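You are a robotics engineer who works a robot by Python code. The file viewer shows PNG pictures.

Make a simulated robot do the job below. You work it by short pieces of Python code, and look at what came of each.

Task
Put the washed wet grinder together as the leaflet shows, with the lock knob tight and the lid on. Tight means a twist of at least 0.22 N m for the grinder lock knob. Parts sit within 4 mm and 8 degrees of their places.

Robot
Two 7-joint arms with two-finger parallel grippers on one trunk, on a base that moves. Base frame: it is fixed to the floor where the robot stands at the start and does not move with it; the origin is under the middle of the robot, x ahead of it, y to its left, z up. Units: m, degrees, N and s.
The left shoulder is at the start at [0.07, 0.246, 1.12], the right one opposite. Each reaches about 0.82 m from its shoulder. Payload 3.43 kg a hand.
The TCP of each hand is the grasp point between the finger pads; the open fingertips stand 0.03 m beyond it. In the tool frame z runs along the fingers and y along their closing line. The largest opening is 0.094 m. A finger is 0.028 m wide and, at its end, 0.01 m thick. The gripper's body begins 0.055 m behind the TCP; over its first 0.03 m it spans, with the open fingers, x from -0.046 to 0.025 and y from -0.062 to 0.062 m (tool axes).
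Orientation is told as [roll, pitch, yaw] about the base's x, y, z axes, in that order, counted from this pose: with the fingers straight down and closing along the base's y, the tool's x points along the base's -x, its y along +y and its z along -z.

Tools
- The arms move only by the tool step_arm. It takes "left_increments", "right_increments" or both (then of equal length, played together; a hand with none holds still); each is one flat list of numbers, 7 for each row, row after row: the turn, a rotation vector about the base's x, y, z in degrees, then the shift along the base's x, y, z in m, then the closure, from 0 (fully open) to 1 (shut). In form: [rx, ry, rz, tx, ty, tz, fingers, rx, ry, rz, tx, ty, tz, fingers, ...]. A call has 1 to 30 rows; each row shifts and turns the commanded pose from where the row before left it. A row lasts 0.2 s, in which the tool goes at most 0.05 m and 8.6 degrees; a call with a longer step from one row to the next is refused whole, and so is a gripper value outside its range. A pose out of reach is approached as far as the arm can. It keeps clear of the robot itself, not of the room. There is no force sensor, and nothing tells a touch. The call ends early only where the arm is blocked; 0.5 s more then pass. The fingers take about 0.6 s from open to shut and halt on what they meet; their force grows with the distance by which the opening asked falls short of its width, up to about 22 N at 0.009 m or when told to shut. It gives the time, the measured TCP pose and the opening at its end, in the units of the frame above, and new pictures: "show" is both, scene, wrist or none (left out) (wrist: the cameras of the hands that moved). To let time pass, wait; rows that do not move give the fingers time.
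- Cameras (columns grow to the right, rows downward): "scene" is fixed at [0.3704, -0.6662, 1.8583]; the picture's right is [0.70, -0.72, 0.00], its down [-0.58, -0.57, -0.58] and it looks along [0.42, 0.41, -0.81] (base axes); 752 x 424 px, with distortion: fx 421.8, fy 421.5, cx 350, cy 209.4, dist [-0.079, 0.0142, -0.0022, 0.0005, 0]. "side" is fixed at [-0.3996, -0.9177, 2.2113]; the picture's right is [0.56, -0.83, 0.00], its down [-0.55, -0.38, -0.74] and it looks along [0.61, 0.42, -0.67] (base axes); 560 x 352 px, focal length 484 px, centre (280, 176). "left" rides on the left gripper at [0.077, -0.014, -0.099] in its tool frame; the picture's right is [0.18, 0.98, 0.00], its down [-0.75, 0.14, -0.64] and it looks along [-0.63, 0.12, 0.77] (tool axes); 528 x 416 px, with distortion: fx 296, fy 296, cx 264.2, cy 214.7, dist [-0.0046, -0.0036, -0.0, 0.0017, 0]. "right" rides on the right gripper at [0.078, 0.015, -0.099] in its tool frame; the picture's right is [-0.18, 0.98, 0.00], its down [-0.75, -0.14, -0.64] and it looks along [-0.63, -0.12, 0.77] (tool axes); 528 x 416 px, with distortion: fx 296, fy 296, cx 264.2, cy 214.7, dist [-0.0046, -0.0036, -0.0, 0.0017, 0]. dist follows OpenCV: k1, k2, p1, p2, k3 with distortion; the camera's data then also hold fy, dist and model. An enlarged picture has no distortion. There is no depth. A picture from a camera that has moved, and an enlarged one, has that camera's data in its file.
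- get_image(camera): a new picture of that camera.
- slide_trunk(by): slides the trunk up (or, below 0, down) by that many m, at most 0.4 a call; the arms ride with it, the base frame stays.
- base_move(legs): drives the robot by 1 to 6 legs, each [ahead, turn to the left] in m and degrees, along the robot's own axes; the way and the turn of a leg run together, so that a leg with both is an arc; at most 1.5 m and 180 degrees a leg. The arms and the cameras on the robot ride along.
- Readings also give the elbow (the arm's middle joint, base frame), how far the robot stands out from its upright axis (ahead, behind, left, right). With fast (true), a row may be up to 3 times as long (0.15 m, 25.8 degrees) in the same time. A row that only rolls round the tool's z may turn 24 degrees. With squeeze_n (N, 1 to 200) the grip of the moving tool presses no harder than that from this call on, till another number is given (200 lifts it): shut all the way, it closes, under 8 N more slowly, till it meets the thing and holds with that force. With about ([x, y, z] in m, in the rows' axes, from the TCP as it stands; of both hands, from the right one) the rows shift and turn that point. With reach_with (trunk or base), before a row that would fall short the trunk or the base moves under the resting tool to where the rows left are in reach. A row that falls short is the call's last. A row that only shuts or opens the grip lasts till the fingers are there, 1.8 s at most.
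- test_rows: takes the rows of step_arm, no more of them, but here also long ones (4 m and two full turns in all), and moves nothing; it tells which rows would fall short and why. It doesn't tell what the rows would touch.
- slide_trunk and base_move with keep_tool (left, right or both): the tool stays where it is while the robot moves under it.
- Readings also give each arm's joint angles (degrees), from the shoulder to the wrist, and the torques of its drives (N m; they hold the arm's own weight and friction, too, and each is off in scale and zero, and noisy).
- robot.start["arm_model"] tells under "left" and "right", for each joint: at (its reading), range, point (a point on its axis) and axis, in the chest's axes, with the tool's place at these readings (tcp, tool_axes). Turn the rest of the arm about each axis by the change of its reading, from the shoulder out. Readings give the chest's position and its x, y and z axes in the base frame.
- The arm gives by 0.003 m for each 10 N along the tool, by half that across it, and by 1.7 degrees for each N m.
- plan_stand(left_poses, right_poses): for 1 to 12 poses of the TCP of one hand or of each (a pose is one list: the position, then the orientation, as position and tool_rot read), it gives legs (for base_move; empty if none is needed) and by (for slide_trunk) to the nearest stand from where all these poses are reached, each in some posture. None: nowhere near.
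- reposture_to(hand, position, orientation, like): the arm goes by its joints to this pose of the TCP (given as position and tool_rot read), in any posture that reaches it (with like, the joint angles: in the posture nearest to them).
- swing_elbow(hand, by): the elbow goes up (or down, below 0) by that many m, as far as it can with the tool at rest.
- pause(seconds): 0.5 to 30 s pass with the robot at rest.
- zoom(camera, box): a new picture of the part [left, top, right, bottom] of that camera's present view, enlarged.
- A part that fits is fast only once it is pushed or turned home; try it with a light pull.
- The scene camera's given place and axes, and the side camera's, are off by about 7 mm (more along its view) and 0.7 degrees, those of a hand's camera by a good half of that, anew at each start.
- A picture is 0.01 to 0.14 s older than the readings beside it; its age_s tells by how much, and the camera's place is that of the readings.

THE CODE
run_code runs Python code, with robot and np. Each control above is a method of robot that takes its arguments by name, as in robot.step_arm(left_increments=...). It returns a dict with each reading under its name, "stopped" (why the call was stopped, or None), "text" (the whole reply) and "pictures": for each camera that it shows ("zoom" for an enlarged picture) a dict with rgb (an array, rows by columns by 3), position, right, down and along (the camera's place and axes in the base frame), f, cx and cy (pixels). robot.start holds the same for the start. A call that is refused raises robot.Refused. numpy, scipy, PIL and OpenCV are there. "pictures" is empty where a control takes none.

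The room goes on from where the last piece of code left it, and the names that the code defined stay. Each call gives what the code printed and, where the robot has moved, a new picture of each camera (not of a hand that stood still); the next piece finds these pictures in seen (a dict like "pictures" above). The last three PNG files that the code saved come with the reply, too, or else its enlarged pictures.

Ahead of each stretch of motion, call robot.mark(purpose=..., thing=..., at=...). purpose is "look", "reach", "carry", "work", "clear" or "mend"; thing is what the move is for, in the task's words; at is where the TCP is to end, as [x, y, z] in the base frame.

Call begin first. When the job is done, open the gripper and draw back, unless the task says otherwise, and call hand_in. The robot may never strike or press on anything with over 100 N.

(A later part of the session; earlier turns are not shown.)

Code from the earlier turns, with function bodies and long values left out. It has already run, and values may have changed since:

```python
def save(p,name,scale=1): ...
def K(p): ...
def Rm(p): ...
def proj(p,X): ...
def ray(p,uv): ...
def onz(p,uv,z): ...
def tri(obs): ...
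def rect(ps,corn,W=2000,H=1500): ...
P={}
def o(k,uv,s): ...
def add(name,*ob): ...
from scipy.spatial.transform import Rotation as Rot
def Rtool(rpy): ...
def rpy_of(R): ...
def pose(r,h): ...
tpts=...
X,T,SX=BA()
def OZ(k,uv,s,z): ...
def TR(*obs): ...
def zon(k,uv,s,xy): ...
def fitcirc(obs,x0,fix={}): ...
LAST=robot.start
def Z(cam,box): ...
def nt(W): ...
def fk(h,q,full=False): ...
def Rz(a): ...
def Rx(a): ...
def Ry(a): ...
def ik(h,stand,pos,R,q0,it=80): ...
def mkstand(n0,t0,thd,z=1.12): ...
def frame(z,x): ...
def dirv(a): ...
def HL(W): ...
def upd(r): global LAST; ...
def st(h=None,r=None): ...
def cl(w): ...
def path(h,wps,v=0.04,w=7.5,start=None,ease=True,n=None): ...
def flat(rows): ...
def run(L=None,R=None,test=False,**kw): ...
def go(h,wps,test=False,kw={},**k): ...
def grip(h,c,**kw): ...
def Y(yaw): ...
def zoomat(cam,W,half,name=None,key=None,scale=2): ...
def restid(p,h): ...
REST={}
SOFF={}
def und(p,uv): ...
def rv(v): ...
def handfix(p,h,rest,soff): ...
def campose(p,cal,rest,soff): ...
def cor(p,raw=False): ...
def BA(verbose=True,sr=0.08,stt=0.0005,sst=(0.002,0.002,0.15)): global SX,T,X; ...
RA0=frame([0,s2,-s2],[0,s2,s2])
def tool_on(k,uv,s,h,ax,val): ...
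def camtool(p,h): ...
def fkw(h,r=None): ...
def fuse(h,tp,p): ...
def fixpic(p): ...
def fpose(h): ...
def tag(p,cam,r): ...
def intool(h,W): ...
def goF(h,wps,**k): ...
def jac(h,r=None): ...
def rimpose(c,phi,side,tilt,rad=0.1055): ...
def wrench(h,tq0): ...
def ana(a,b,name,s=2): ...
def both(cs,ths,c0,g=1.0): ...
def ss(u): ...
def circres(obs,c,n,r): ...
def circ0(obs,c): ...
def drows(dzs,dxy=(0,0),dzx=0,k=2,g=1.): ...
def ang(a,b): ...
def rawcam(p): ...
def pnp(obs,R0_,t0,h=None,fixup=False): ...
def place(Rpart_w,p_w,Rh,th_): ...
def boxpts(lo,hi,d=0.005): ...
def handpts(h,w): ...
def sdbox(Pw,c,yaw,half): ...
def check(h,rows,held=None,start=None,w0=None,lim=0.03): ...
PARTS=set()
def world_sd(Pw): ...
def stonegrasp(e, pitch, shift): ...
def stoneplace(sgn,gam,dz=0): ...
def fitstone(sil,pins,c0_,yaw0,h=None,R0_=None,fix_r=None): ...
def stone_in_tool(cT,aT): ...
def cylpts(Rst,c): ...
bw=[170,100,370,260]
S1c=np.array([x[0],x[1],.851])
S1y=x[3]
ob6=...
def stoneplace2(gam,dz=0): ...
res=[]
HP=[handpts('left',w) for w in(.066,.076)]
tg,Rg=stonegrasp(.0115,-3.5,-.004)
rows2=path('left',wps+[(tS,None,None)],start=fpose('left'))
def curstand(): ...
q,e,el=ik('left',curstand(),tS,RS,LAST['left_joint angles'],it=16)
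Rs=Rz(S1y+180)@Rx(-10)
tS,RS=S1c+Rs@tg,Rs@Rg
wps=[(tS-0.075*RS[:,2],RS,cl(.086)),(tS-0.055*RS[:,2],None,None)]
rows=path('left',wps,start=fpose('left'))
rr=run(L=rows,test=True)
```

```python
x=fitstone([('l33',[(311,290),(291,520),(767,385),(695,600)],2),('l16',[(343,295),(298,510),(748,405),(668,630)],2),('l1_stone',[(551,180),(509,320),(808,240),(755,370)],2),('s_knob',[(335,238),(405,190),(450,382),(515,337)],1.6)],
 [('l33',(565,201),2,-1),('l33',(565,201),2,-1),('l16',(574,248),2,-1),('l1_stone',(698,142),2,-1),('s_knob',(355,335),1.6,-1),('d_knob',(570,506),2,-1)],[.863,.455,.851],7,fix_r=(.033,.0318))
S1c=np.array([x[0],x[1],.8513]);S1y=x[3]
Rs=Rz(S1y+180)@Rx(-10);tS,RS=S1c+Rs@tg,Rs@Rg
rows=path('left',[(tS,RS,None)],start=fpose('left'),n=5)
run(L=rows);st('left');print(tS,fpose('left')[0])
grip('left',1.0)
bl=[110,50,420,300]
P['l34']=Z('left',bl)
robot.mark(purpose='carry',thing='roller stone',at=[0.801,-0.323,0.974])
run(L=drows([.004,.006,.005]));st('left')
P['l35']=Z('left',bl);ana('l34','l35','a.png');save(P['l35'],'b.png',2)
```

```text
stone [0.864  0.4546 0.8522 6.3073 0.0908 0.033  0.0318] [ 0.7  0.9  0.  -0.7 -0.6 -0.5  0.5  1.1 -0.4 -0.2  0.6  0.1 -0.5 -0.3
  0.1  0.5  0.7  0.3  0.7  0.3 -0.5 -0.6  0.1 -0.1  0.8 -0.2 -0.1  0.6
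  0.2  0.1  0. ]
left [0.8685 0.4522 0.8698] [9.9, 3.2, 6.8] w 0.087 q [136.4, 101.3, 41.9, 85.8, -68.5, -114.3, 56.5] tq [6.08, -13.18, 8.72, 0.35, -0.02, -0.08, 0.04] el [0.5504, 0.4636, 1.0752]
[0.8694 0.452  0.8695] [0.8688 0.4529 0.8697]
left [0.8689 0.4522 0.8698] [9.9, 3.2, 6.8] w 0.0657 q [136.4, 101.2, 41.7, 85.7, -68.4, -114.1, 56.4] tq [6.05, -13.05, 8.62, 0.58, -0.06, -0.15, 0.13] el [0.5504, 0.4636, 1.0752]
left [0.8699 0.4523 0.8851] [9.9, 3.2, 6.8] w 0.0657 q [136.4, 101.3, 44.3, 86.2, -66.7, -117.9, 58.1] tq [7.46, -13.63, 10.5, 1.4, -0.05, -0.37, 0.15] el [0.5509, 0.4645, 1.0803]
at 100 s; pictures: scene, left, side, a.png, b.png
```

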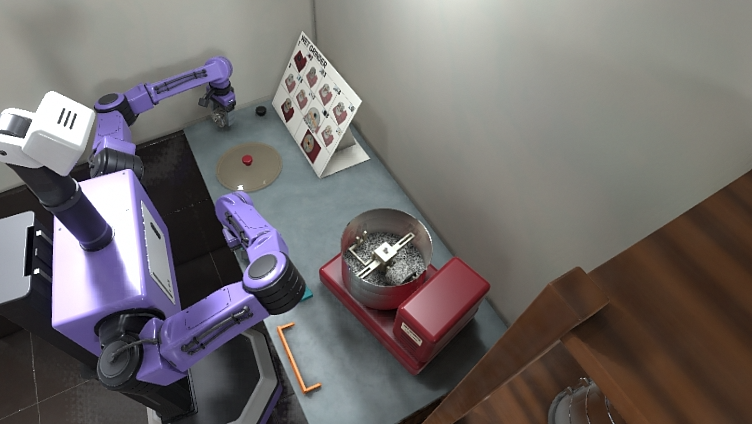

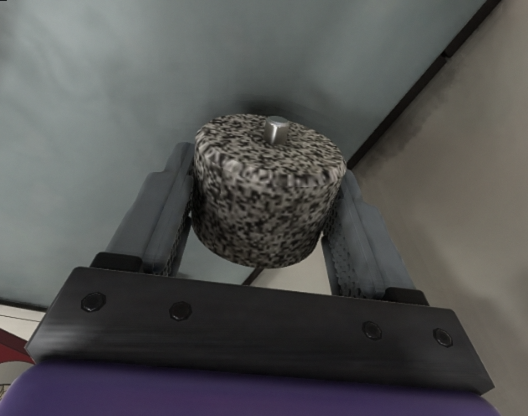

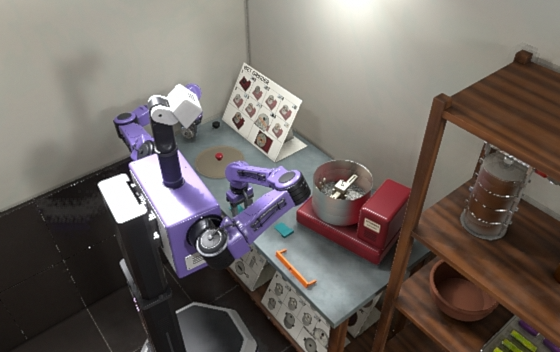

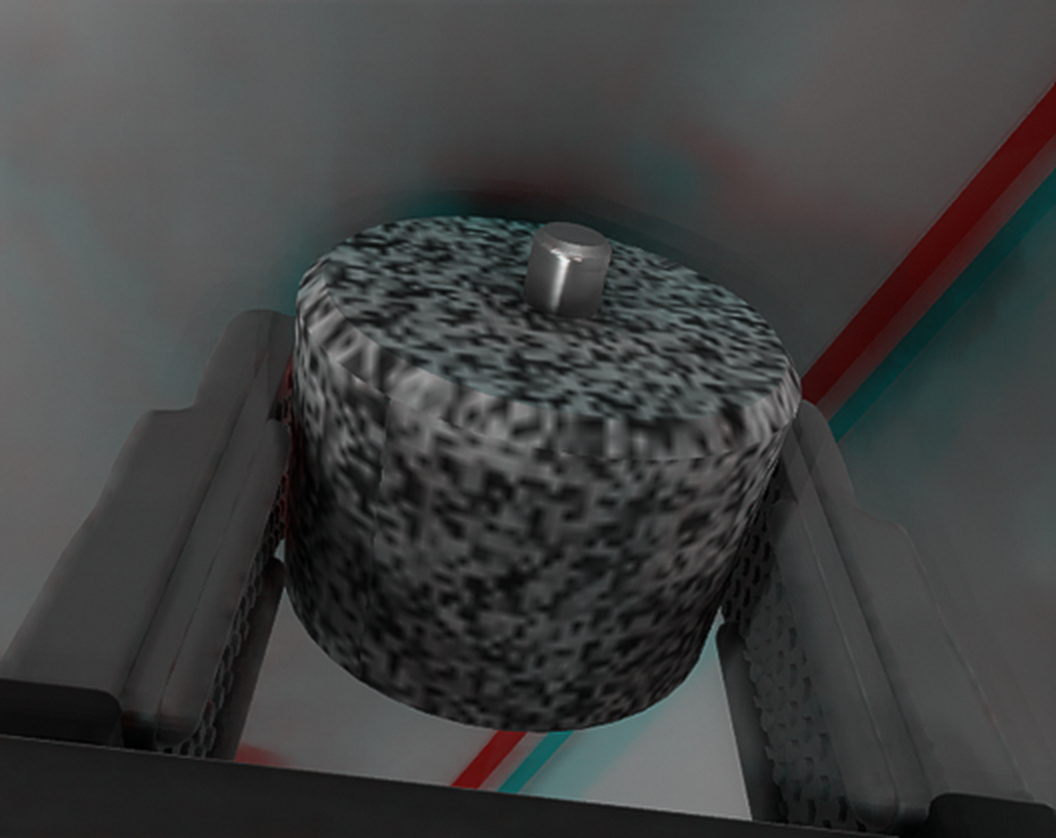

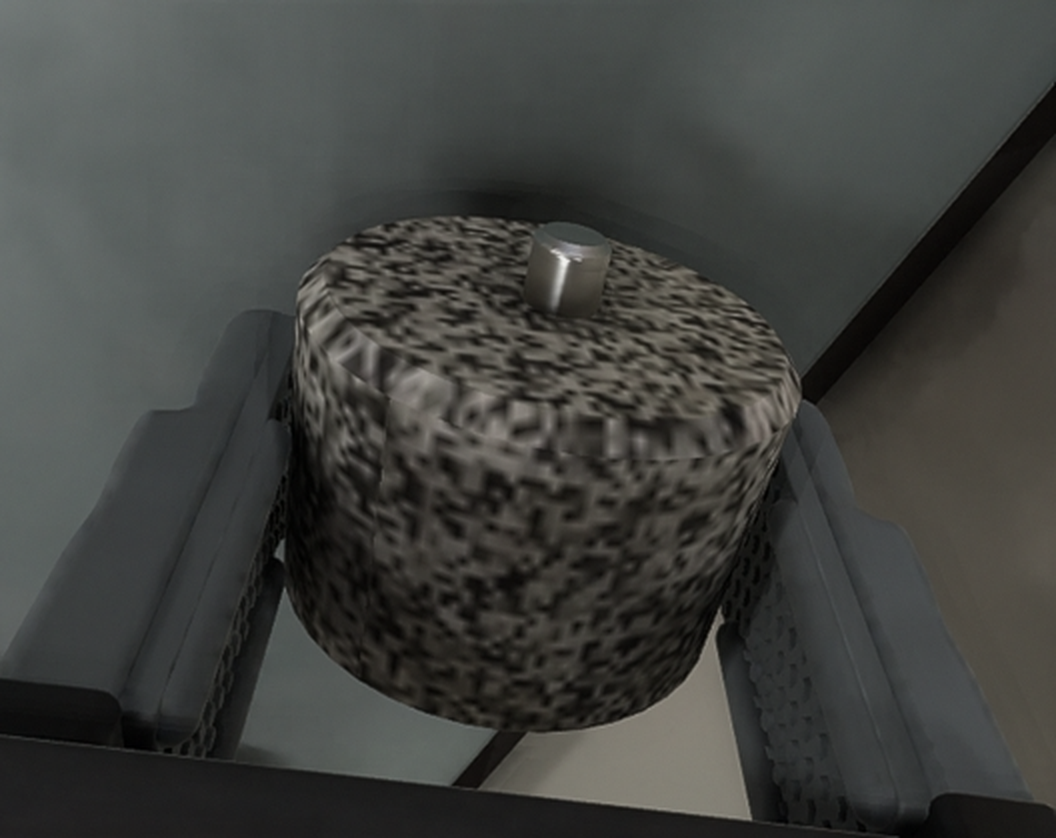

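```python
gt,gR=P['l34']['poses']['left']
cT1=gR.T@(S1c-gt);aT1=gR.T@Rs[:,0];cT1[1]=0;aT1[1]=0;aT1/=np.linalg.norm(aT1)
pp=(cT1+aT1*.0318)*1000;ob_=tool_on('l35',(572,236),2,'left',2,pp[2]);print(pp,ob_)
cT1[0]+=0.7*(ob_[0]-pp[0])/1000;Rst1,cT1=stone_in_tool(cT1,aT1);print(cT1,aT1)
tl,Rl=pose(LAST,'left');tr,Rr_=pose(LAST,'right')
wl=[(tl+[-0.01,-0.02,0.06],None,None),([0.83,0.27,1.05],Y(-20),None),([0.843,0.045,1.125],Y(-58),None)]
wr=[(tr+[0,0,0.025],None,None),([0.605,-0.10,0.895],Y(-5),None)]
Lr=path('left',wl,n=18);Rr=path('right',wr,n=18)
check('left',Lr,held=cylpts(Rst1,cT1),w0=.066);check('right',Rr,w0=.047);rr=run(Lr,Rr,test=True)
if 'every row is in reach' in rr['text']:
    run(Lr,Rr);st()
    P['r36']=Z('right',bw);ana('r31','r36','a.png');P['l36']=Z('left',bl);ana('l35','l36','b.png')
```

```text
[35.694   0.     20.5507] [35.6825 -0.3553 20.5507]
[0.0039 0.     0.0187] [0.9984 0.     0.0568]
left clearance mm: {'wall': (25.9, 0), 'held-table': (21.5, 0)}
right clearance mm: {'table': (16.0, 0)}
18 rows: every row is in reach
left [0.8415 0.0436 1.1236] [-0.1, 0.0, -58.0] w 0.0657 q [129.7, 52.3, 70.1, 94.3, -21.5, -125.4, 50.0] tq [14.68, -4.86, 9.7, -3.32, 0.1, 0.04, 0.06] el [0.6756, 0.3261, 1.2392]
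right [ 0.6046 -0.0997  0.895 ] [0.0, 0.2, -4.8] w 0.0473 q [124.0, 3.4, 58.7, 113.0, -46.4, -63.1, 89.0] tq [12.61, 3.79, 6.19, -3.41, 0.19, 0.01, 0.03] el [0.4737, -0.3485, 1.2709]
at 104 s; pictures: scene, right, left, side, a.png, b.png
```

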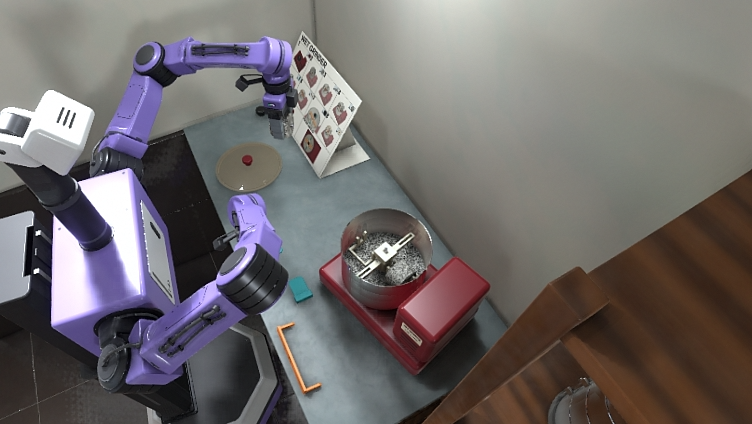

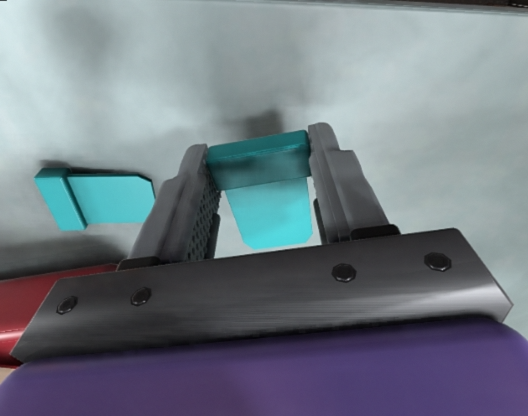

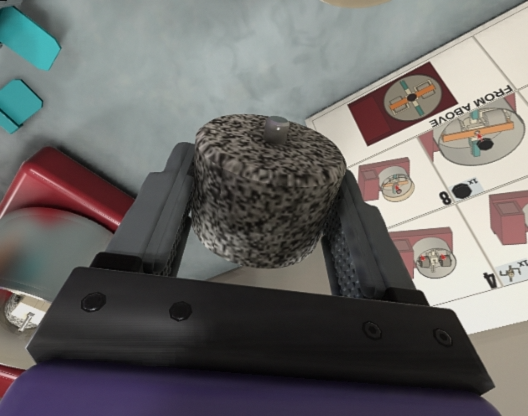

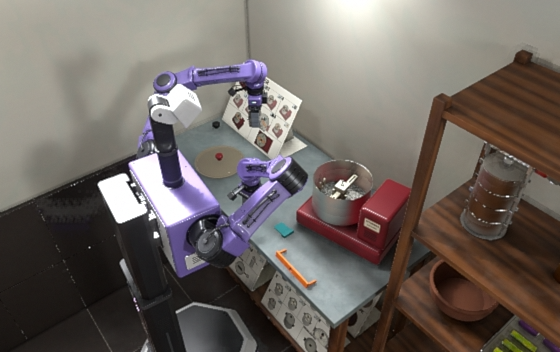

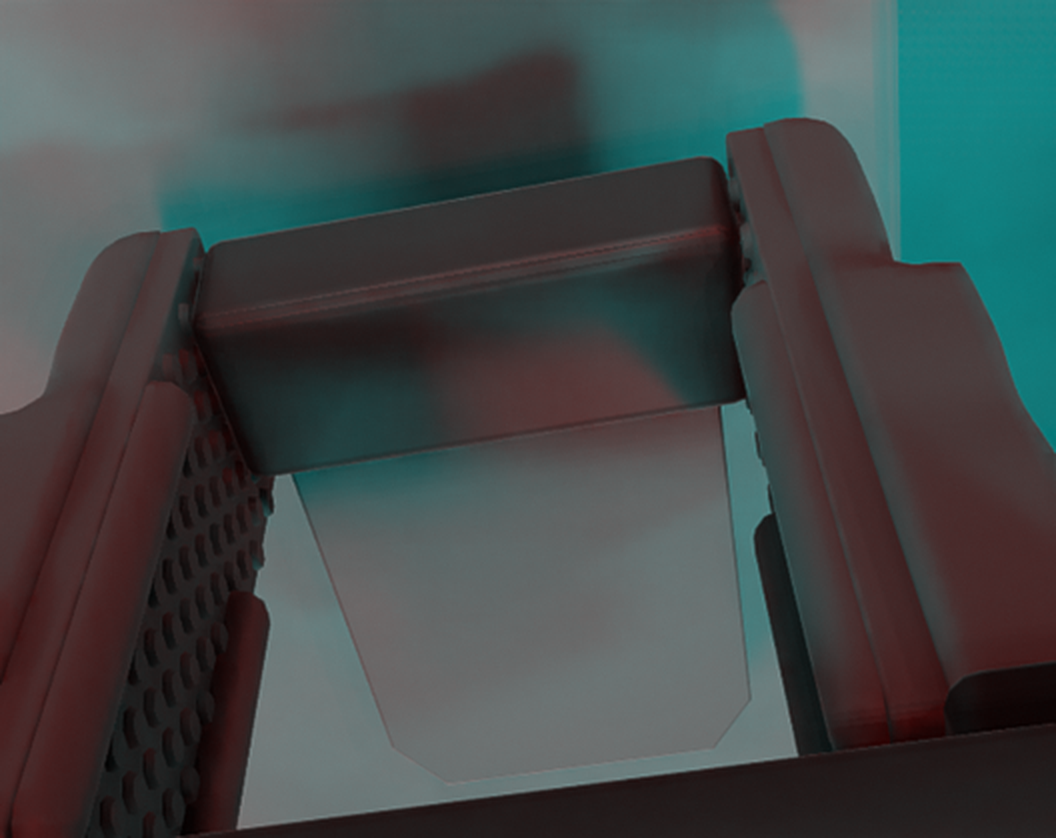

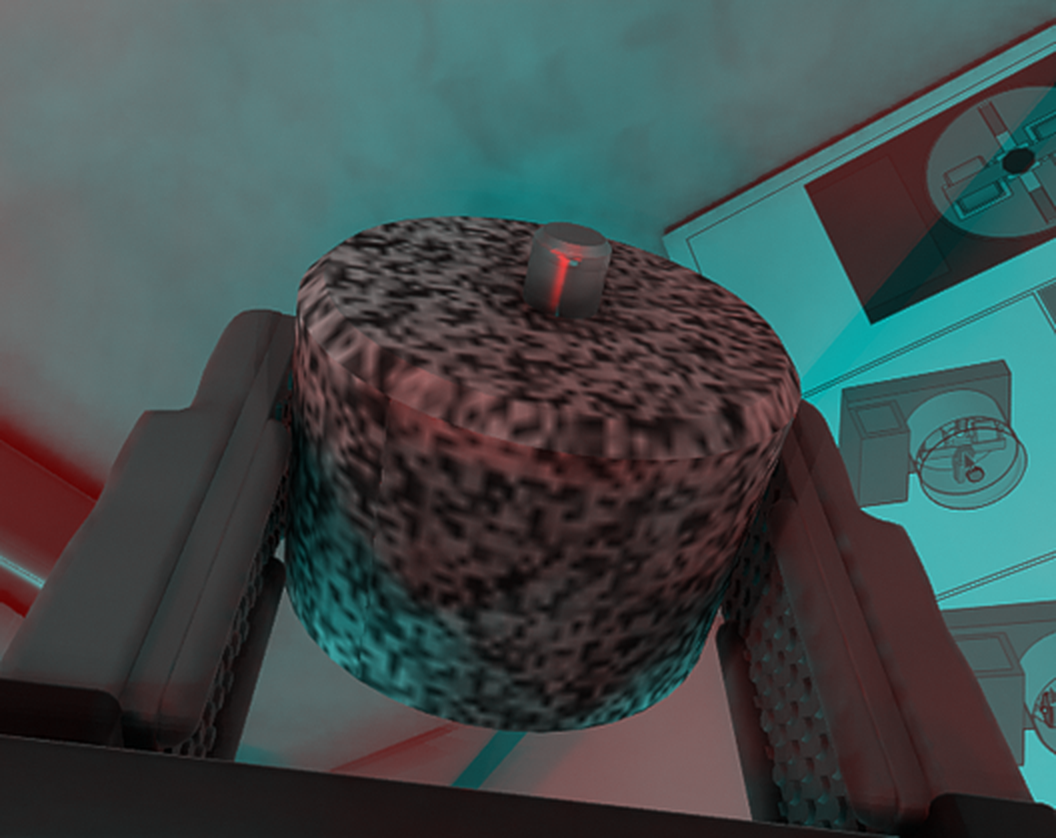

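```python
def rob(x,y,z): c,hd=curstand();return np.r_[c[:2],0]+Rz(hd)@[x,y,z]
hd=curstand()[1]
robot.mark(purpose='carry',thing='wiper',at=[0.50,-0.387,1.08])
RA=Rz(hd)@RA0
wr=[([0.615,-0.15,1.0],Y(-50),None),(rob(0.44,-0.07,1.08),RA,None)]
Rr=path('right',wr,w=7.0);check('right',Rr,w0=.047);rr=run(R=Rr,test=True)
if 'every row is in reach' in rr['text']:
    run(R=Rr);st('right')
    P['r37']=Z('right',bw);ana('r31','r37','a.png')
    if LAST['right_width']>0.045:
        robot.mark(purpose='carry',thing='roller stone',at=[0.801,-0.323,0.974])
        STAND=4
        upd(robot.base_move(legs=[[0,-27.5]]));st();print(LAST['robot x, y, heading'],LAST['chest position'])
```

```text
right clearance mm: {}
19 rows: every row is in reach
right [ 0.6548 -0.2415  1.0807] [0.2, 44.9, -113.5] w 0.0473 q [144.0, 45.9, 44.5, 115.3, -5.4, -52.7, 133.5] tq [12.34, -1.68, 6.88, -4.13, 0.63, 0.43, 0.01] el [0.2963, -0.4904, 1.2856]
left [ 0.7968 -0.221   1.1237] [-0.2, 0.3, -85.5] w 0.0657 q [129.9, 52.1, 69.8, 94.2, -21.2, -125.4, 50.0] tq [15.33, -5.21, 9.76, -3.39, 0.19, -0.01, 0.07] el [0.7793, 0.1086, 1.2428]
right [ 0.5008 -0.3881  1.0803] [0.0, 44.8, -141.4] w 0.0473 q [144.4, 45.9, 44.3, 115.5, -5.6, -52.2, 133.8] tq [11.66, -2.56, 6.95, -4.6, 0.58, 0.51, -0.03] el [0.0678, -0.4416, 1.2885]
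[0.2806, 0.0056, -51.4] [0.2799, 0.0008, 1.1218]
at 111 s; pictures: scene, right, left, side, a.png
```

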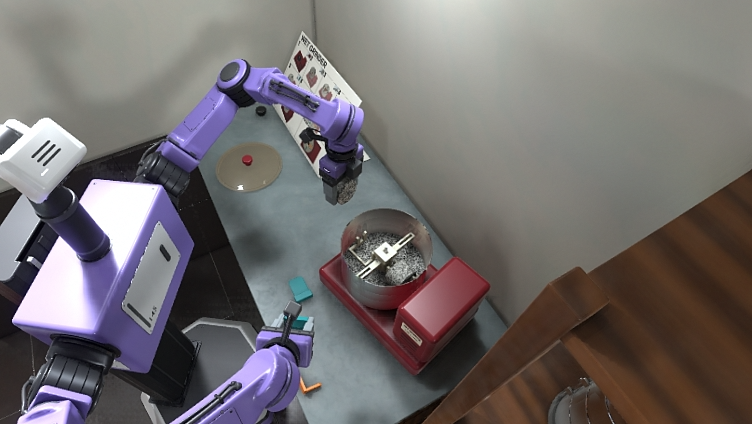

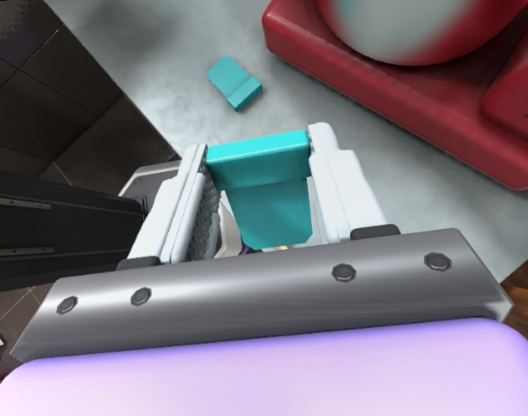

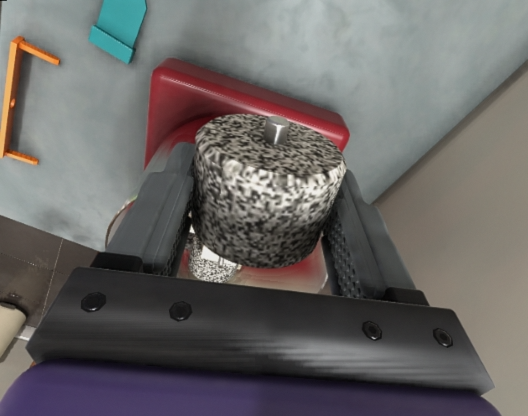

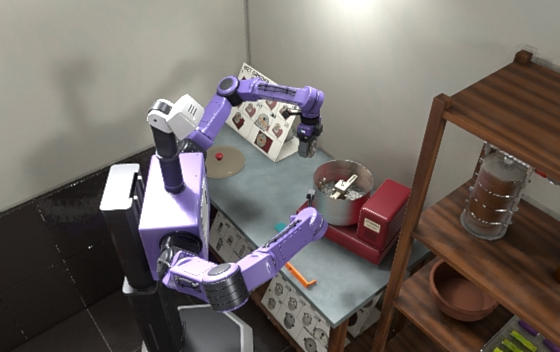

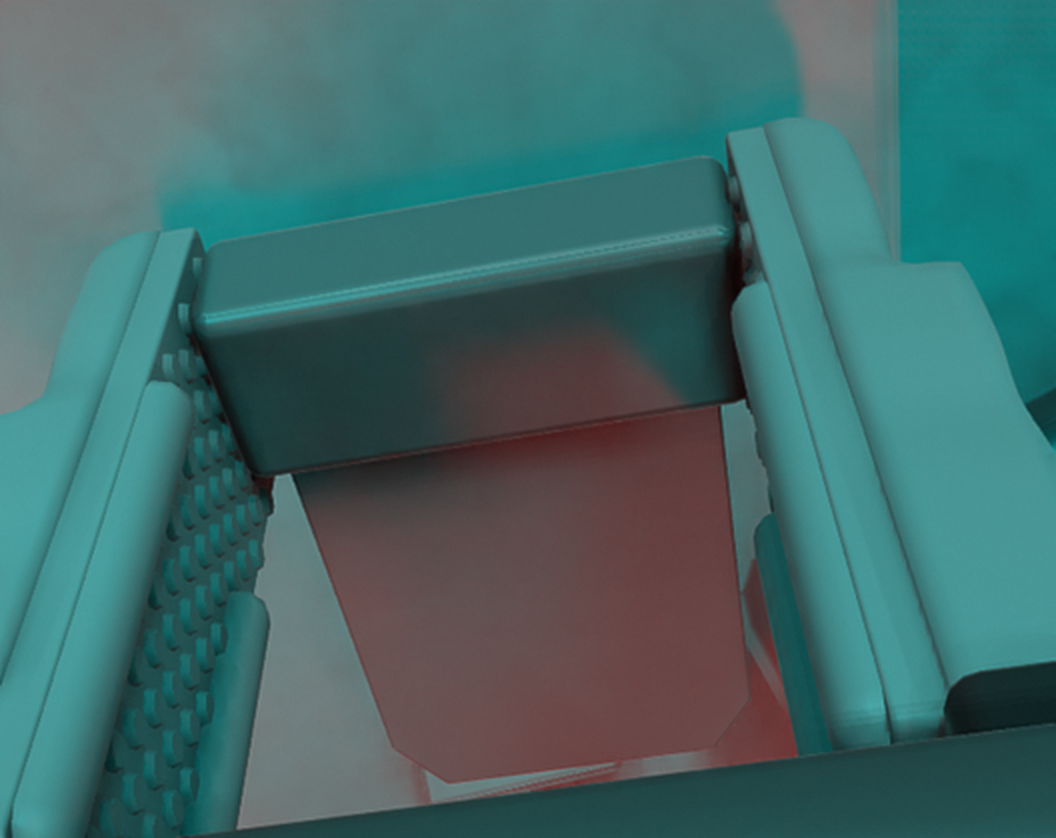

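```python
P['l38b']=Z('left',[0,0,170,175]);P['l38w']=Z('left',[75,0,165,72])
c,Rsw=stoneplace2(11,0.061);pt,Rt=place(Rsw,c,Rst1,cT1);print(pt,rpy_of(Rt))
wps=[([pt[0],pt[1]+0.01,1.112],Rt,None),([pt[0],pt[1],1.08],None,None),(pt,None,None)]
rows=path('left',wps,start=fpose('left'),v=0.03);check('left',rows,held=cylpts(Rst1,cT1),w0=.066);rr=run(L=rows,test=True)
if 'every row is in reach' in rr['text']:
    run(L=rows);st('left');print(pt,fpose('left')[0],rpy_of(fpose('left')[1]))
    P['l39']=Z('left',[70,0,460,300]);save(P['l39'],'a.png',2)
    zoomat('scene',c+[0,-0.02,0],62,'b.png','s39',1.6)
    zoomat('side',c+[0,-0.02,0],46,'c.png','d39',2)
```

```text
[ 0.8012 -0.323   1.0357] [-11.0173   3.1946 -94.1216]
left clearance mm: {'held-drum': (17.4, 6), 'drum': (22.5, 7), 'held-block': (8.8, 7), 'held-shaft': (20.5, 7), 'block': (20.8, 7), 'held-posts': (5.1, 7), 'held-arms': (26.1, 7), 'posts': (24.6, 7)}
8 rows: every row is in reach
left [ 0.8016 -0.3239  1.0345] [-11.0, 3.1, -94.3] w 0.0657 q [110.9, 33.3, 72.3, 68.2, -21.4, -118.4, 30.5] tq [19.83, -2.03, 8.84, -2.43, 0.48, 0.18, 0.06] el [0.7732, -0.0074, 1.2046]
[ 0.8012 -0.323   1.0357] [ 0.8017 -0.3235  1.0351] [-11.0687   3.1672 -94.2968]
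at 113 s; pictures: scene, left, side, a.png, b.png, c.png
```

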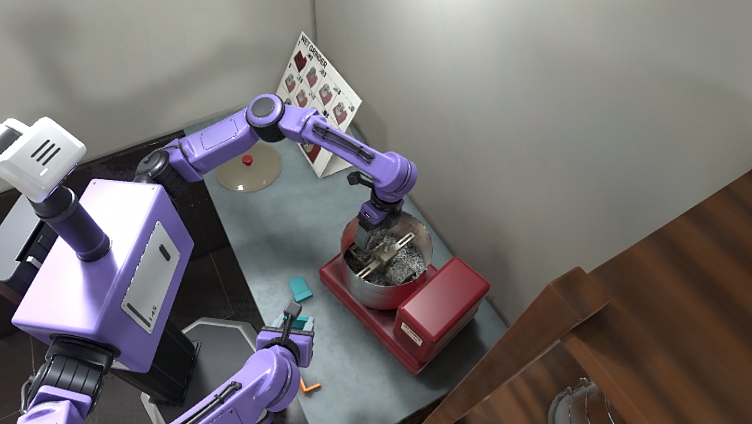

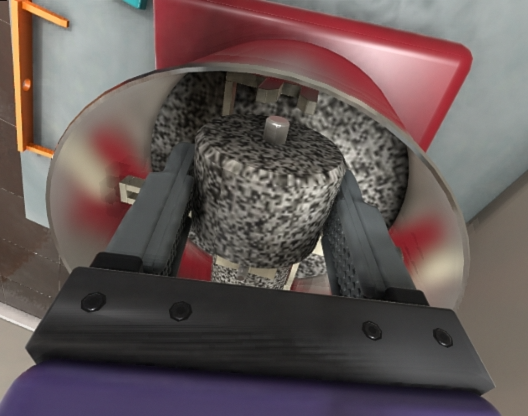

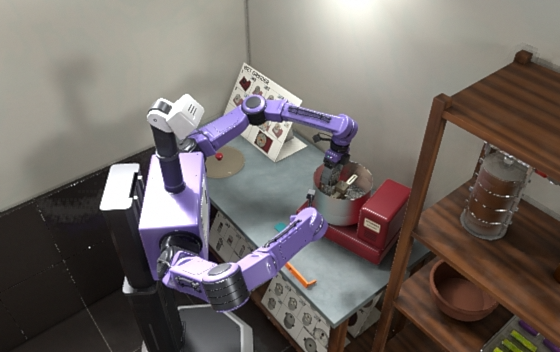

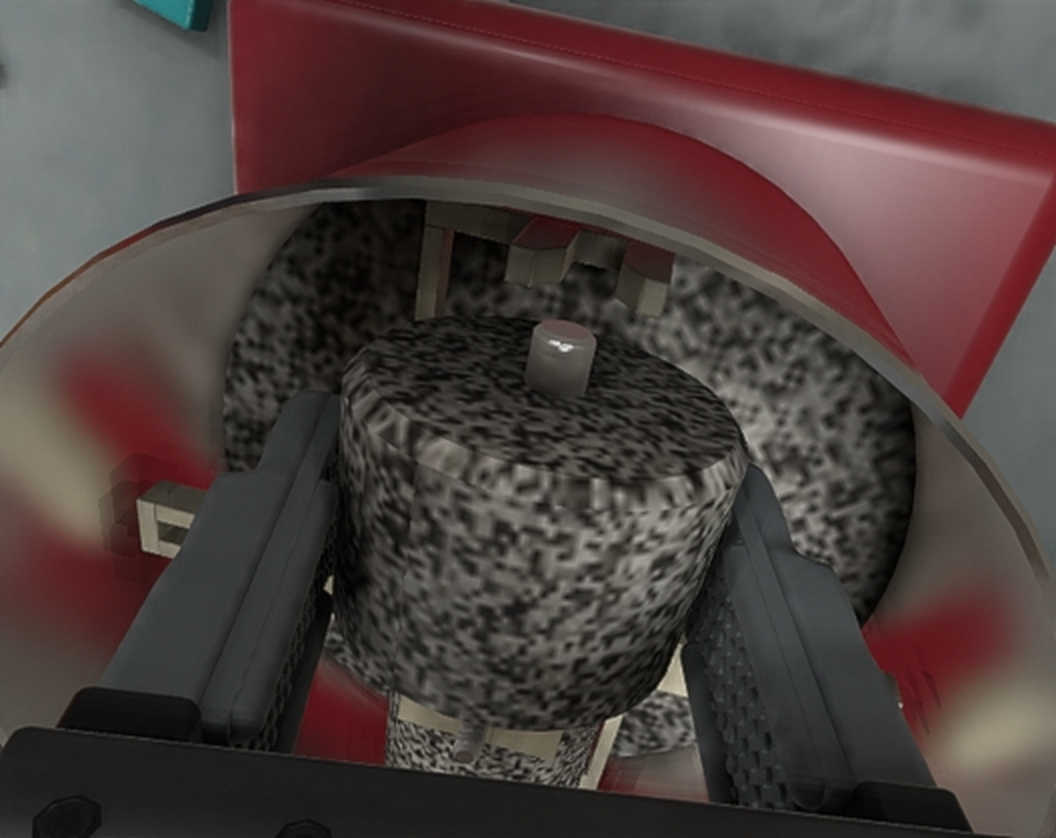

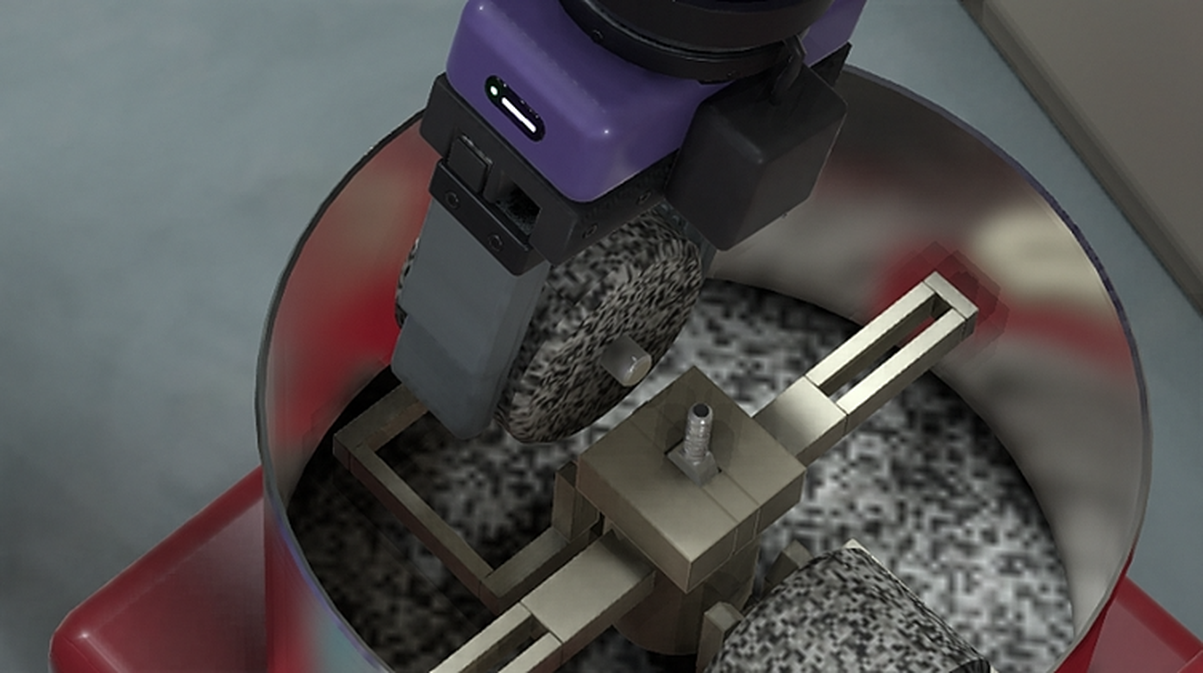

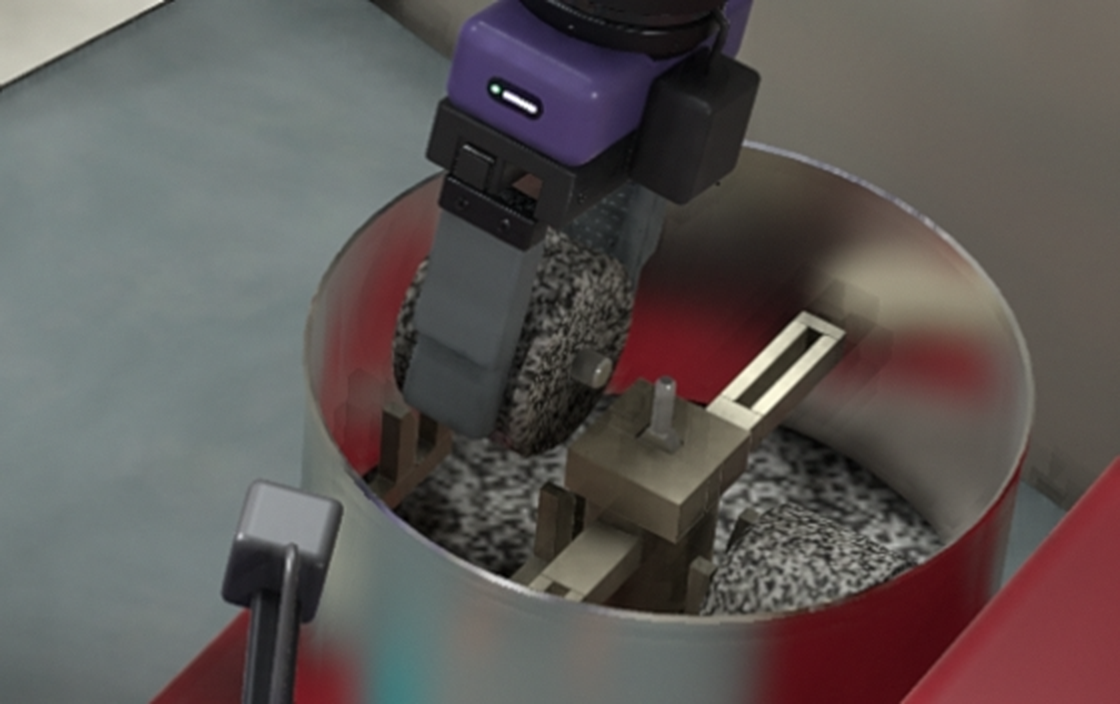

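```python
tpts['LLED'][3].extend([o('s39',(494,90),1.6),o('d39',(495,89),2)])
add('shafttop',o('l39',(464,756),2))
BA(False,sr=0.06,stt=0.0005,sst=(0.001,0.001,0.1));print(SOFF,X['shafttop'],REST[restid(P['l39'],'left')]*1000)
Rw,tw=pnp(ob6,Rz(-93),[.794,-.374,1.004])
ft,fR=P['l39']['poses']['left'];ft=ft+REST[restid(P['l39'],'left')][3:]
pin_o=ft+fR@(cT1+.0318*aT1);pin_i=ft+fR@(cT1-.0318*aT1)
print('inner pin',pin_i,TR(o('s39',(640,369),1.6),o('d39',(601,373),2)),OZ('s39',(640,369),1.6,pin_i[2]))
print('in holder',Rw.T@(pin_i-tw)*1000,Rw.T@(pin_o-tw)*1000)
print('outer posts by hand cam',[Rw.T@(OZ('l39',u,2,.979)-tw)*1000 for u in[(505,280),(509,248),(660,316),(667,283)]])
print('mid',tw+Rw@[-.0565,0,-.04],ft+fR@cT1)
```

```text
res w2a side 0 [-1.0385  0.7124]
  res w2c side 0 [ 1.1477 -0.4664]
{0: array([-0.0002, -0.0004,  0.    ]), 1: array([0.0003, 0.0004, 0.0003]), 3: array([-0.0005,  0.0006, -0.0001]), 2: array([-0.0003,  0.0005, -0.0002])} [ 0.7935 -0.3734  1.0285] [ 0.0496  0.1543 -0.0069  0.1812 -0.2879  0.1978]
pnp res mm 0.78 rot [ 0.4   0.07 -1.05] t [ 793.5 -373.3 1003.7]
inner pin [ 0.7967 -0.3503  1.0171] (array([ 0.7984, -0.35  ,  1.0154]), [0.00031757548565990846, 0.0003175754856599762]) [ 0.7975 -0.3509  1.0171]
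in holder [-23.2778   1.4932  13.2728] [-86.8746   1.0716  12.7992]
outer posts by hand cam [array([-81.2375, -15.804 , -25.2728]), array([-87.2945, -16.0679, -25.3154]), array([-81.78  ,  15.6909, -25.2241]), array([-88.0804,  15.2327, -25.2688])]
mid [ 0.7975 -0.3167  0.9641] [ 0.7987 -0.3186  1.0171]
at 113 s; pictures: none, as the robot has not moved
```

```python
SH=X['shafttop'].copy();HW=[Rz(-94.0),np.array([0.7936,-0.3734,1.004])]
TQ=np.array(LAST['left_joint torques'])
rows=drows([-.007,-.013,-.013,-.012,-.008,-.005,-.003],(-.0012,.0013));check('left',rows,start=fpose('left'),w0=.066)
run(L=rows);st('left');ft,fR=fpose('left');print(ft,ft+fR@cT1,wrench('left',TQ))
P['l40']=Z('left',[70,0,460,300]);ana('l39','l40','a.png')
zoomat('scene',c+[0,-0.02,-0.03],62,'b.png','s40',1.6)
```

```text
left clearance mm: {'drum': (6.1, 6), 'block': (16.9, 6), 'posts': (14.4, 6), 'frame': (1.3, 6), 'shaft': (4.6, 6), 'arms': (28.8, 6)}
left [ 0.8007 -0.3234  0.9752] [-11.0, 3.2, -94.2] w 0.0657 q [104.4, 35.1, 73.1, 71.3, -30.0, -110.5, 26.9] tq [17.05, -2.16, 6.87, -2.11, 0.35, -0.27, 0.09] el [0.7821, -0.0008, 1.1782]
[ 0.8005 -0.3228  0.9757] [ 0.7973 -0.3176  0.9575] (array([-0.1091,  0.7218, -5.3785]), np.float64(-5.629115511998303))
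at 115 s; pictures: scene, left, side, a.png, b.png
```

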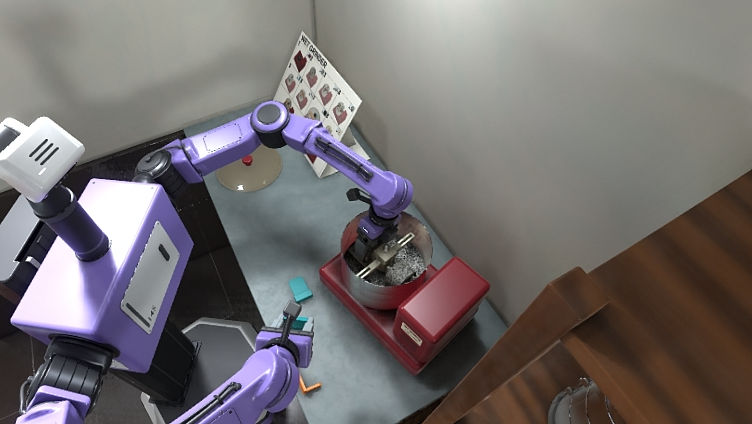

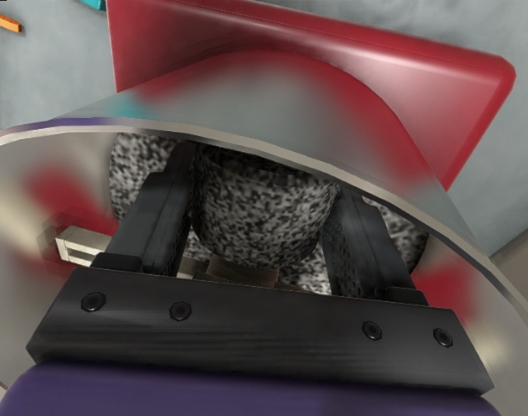

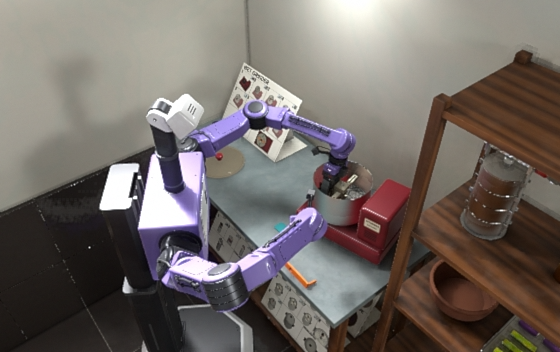

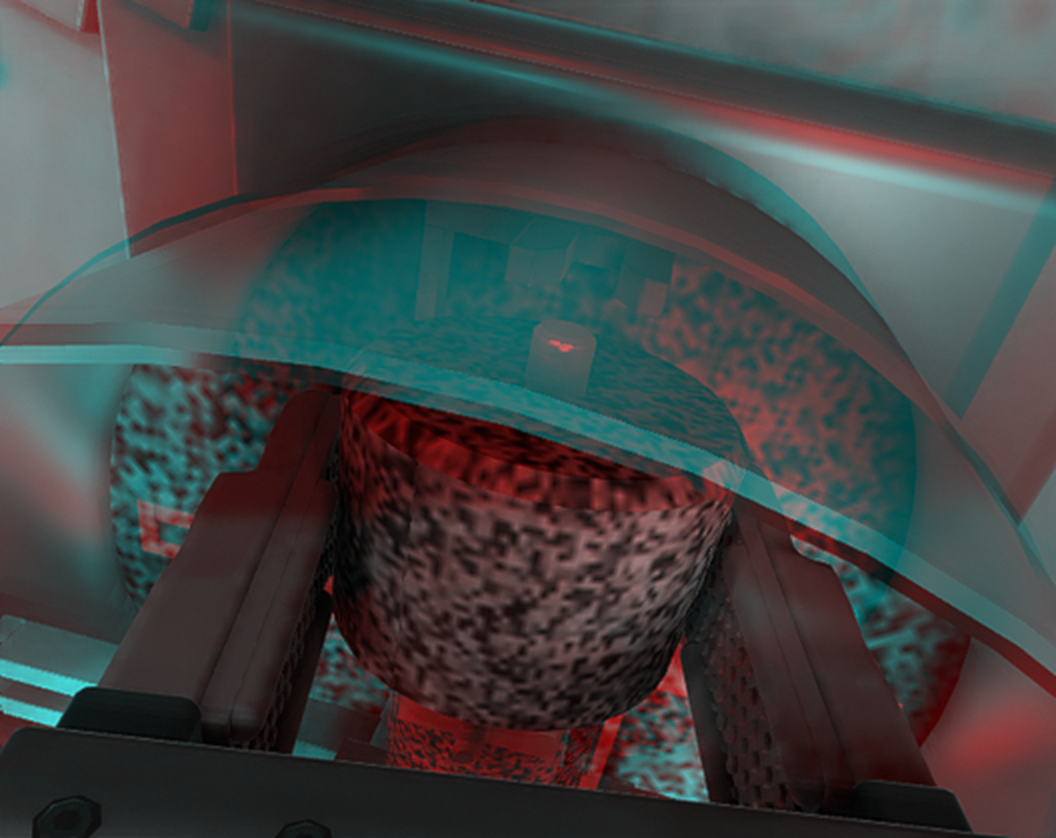

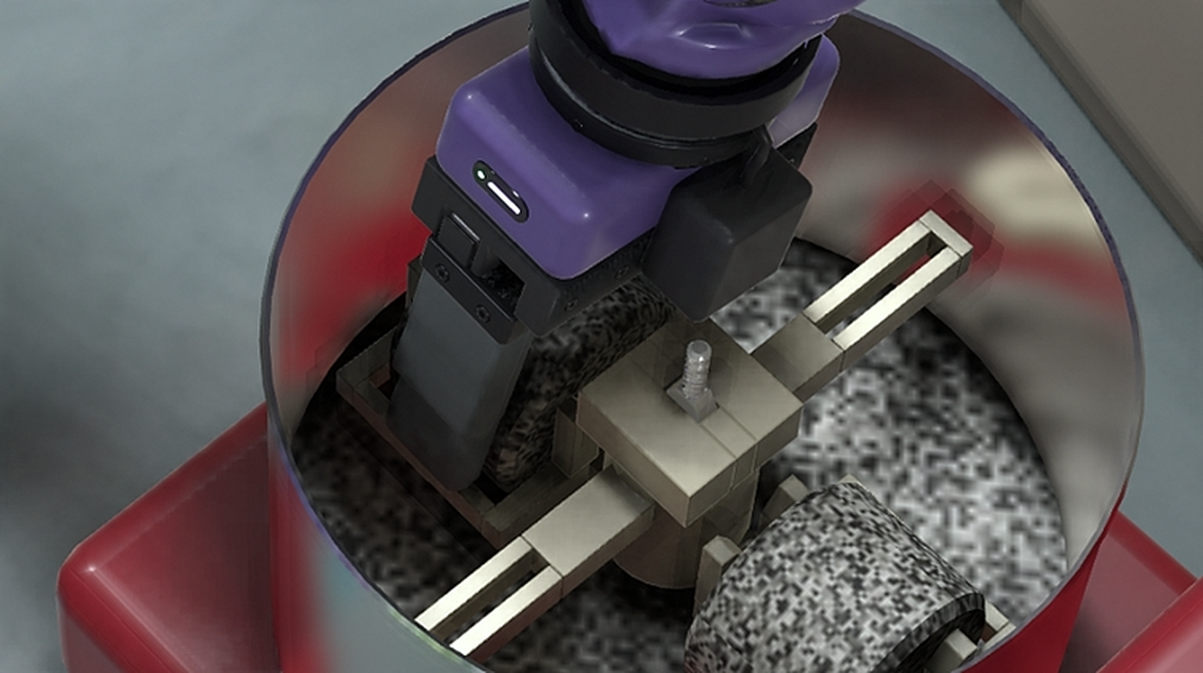

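```python
robot.mark(purpose='clear',thing='roller stone',at=[0.808,-0.325,1.09])
run(L=[[0]*6+[cl(0.075)]]);st('left')
save(P['l38w'],'a.png',2)
for uv,z in [((203,325),16.8),((730,235),16.8),((256,475),18.),((746,400),18.),((293,475),22),((718,406),22),((390,744),25.5),((447,783),26),((714,747),26),((750,699),25.5),((208,244),28),((718,156),28)]: print(uv,tool_on('r31',uv,2,'right',2,z))
for n in('w2a','w2b','w2c'): print(X[n])
```

```text
left [ 0.8013 -0.323   0.9743] [-11.1, 3.2, -94.2] w 0.0748 q [104.2, 35.1, 73.1, 71.2, -30.1, -110.3, 26.8] tq [17.75, -2.19, 7.94, -1.58, 0.34, 0.11, 0.05] el [0.7785, -0.0077, 1.1801]
(203, 325) [ 10.9568 -22.4369  16.8   ]
(730, 235) [11.0435 22.9869 16.8   ]
(256, 475) [ -5.9334 -22.7548  18.    ]
(746, 400) [-6.1446 23.0988 18.    ]
(293, 475) [ -9.2534 -20.4785  22.    ]
(718, 406) [-8.9852 20.7644 22.    ]
(390, 744) [-50.4344 -20.5361  25.5   ]
(447, 783) [-58.5874 -15.507   26.    ]
(714, 747) [-58.4729  16.2465  26.    ]
(750, 699) [-51.0329  20.9454  25.5   ]
(208, 244) [ 13.0099 -22.9507  28.    ]
(718, 156) [12.8966 23.4511 28.    ]
[ 0.6252 -0.1855  0.8228]
[ 0.6556 -0.1953  0.8227]
[ 0.6576 -0.204   0.8239]
at 116 s; pictures: scene, left, side, a.png
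```

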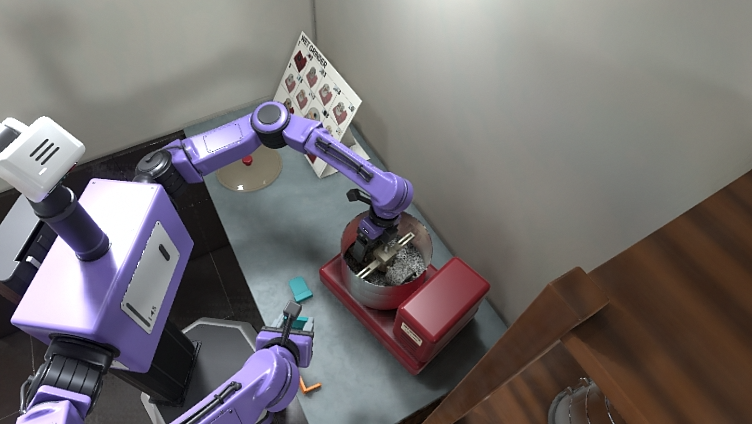

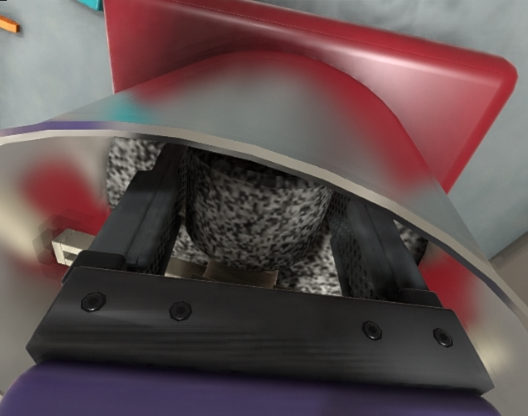

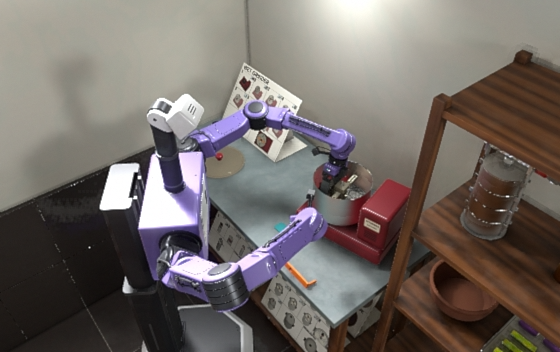

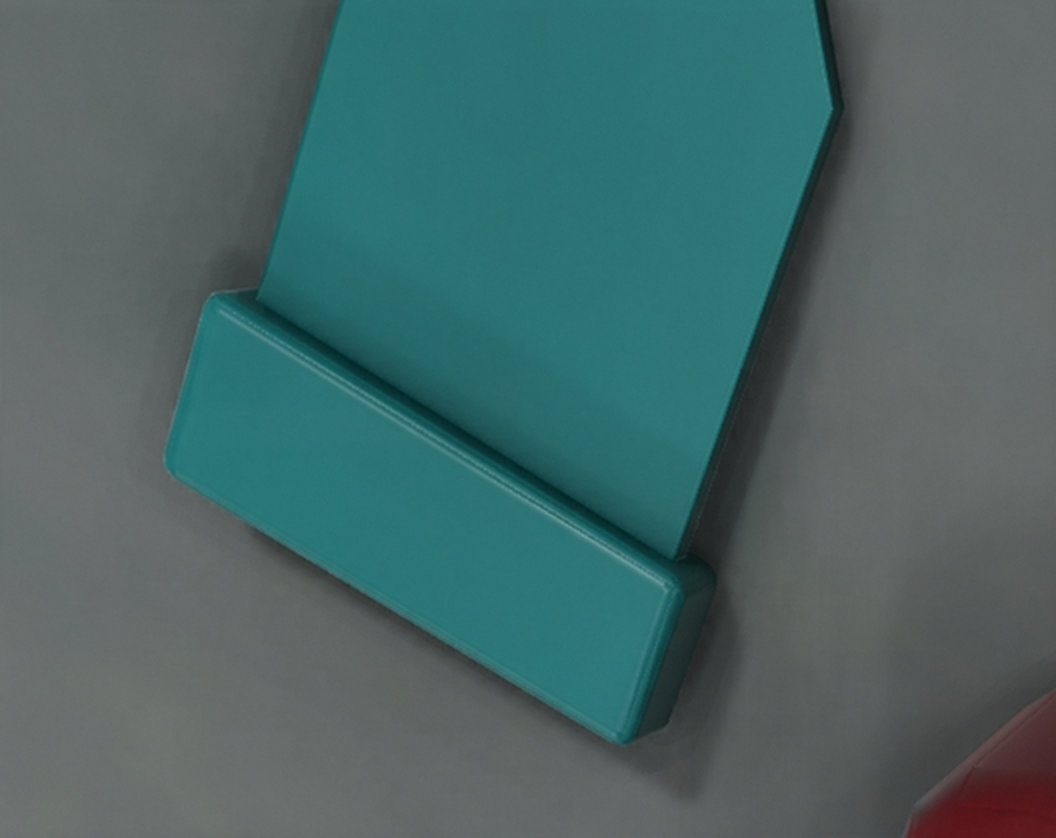

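```python
PARTS.add('stones')
pw=np.radians(4.3)
def wiper_in_A(xs,pw=pw):
    b=np.array([-np.cos(pw),0,np.sin(pw)]);return np.array([xs,0,.024]),b
def handover_B(sh_,b,back=0.0315):
    tA,RA_=fpose('right');S_=tA+RA_@sh_;bw_=RA_@b;fwd=Rz(curstand()[1])@[1,0,0]
    wv=RA_[:,1]*(-1 if RA_[:,1]@fwd>0 else 1)
    return S_-back*bw_,frame(bw_,wv)
from scipy.spatial import cKDTree
def handgap(tl,Rl,wl,tr,Rr,wr):
    a=handpts('left',wl)@Rl.T+tl;b=handpts('right',wr)@Rr.T+tr;d,i=cKDTree(b).query(a);k=d.argmin();return round(d[k]*1000,1),(Rl.T@(a[k]-tl)).round(3)
sh_,b_=wiper_in_A(-.0056)
tB,RB=handover_B(sh_,b_);print(tB,rpy_of(RB))
tA,RA_=fpose('right')
for bk in(.06,.04,.02,0): print(bk,handgap(tB-bk*RB[:,2],RB,.034,tA,RA_,.047))
t,R=pose(LAST,'left')
wps=[(t-0.03*R[:,2],None,None),(t-0.03*R[:,2]+[0,0,0.095],None,None),([0.66,-0.29,1.15],Rot.from_rotvec(0.7*Rot.from_matrix(RB@R.T).as_rotvec()).as_matrix()@R,cl(.034)),(tB-0.05*RB[:,2],RB,None)]
rows=path('left',wps,start=fpose('left'));check('left',rows);rr=run(L=rows,test=True)
rr=run(L=path('left',wps+[(tB,None,None)],start=fpose('left')),test=True)
```

```text
[ 0.5269 -0.367   1.0836] [-40.9342   0.0238 -51.5451]
0.06 (np.float64(40.8), array([-0.014, -0.027,  0.03 ]))
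0.04 (np.float64(21.9), array([-0.014, -0.027,  0.03 ]))
0.02 (np.float64(9.7), array([ 0.014, -0.027,  0.03 ]))
0 (np.float64(9.5), array([ 0.014, -0.017,  0.03 ]))
left clearance mm: {'drum': (6.3, 0), 'shaft': (11.8, 0), 'block': (17.0, 0), 'frame': (8.5, 0), 'posts': (17.4, 0), 'arms': (27.8, 0), 'stones': (4.8, 0)}
13 rows: every row is in reach
14 rows: every row is in reach
at 116 s; pictures: scene, side
```

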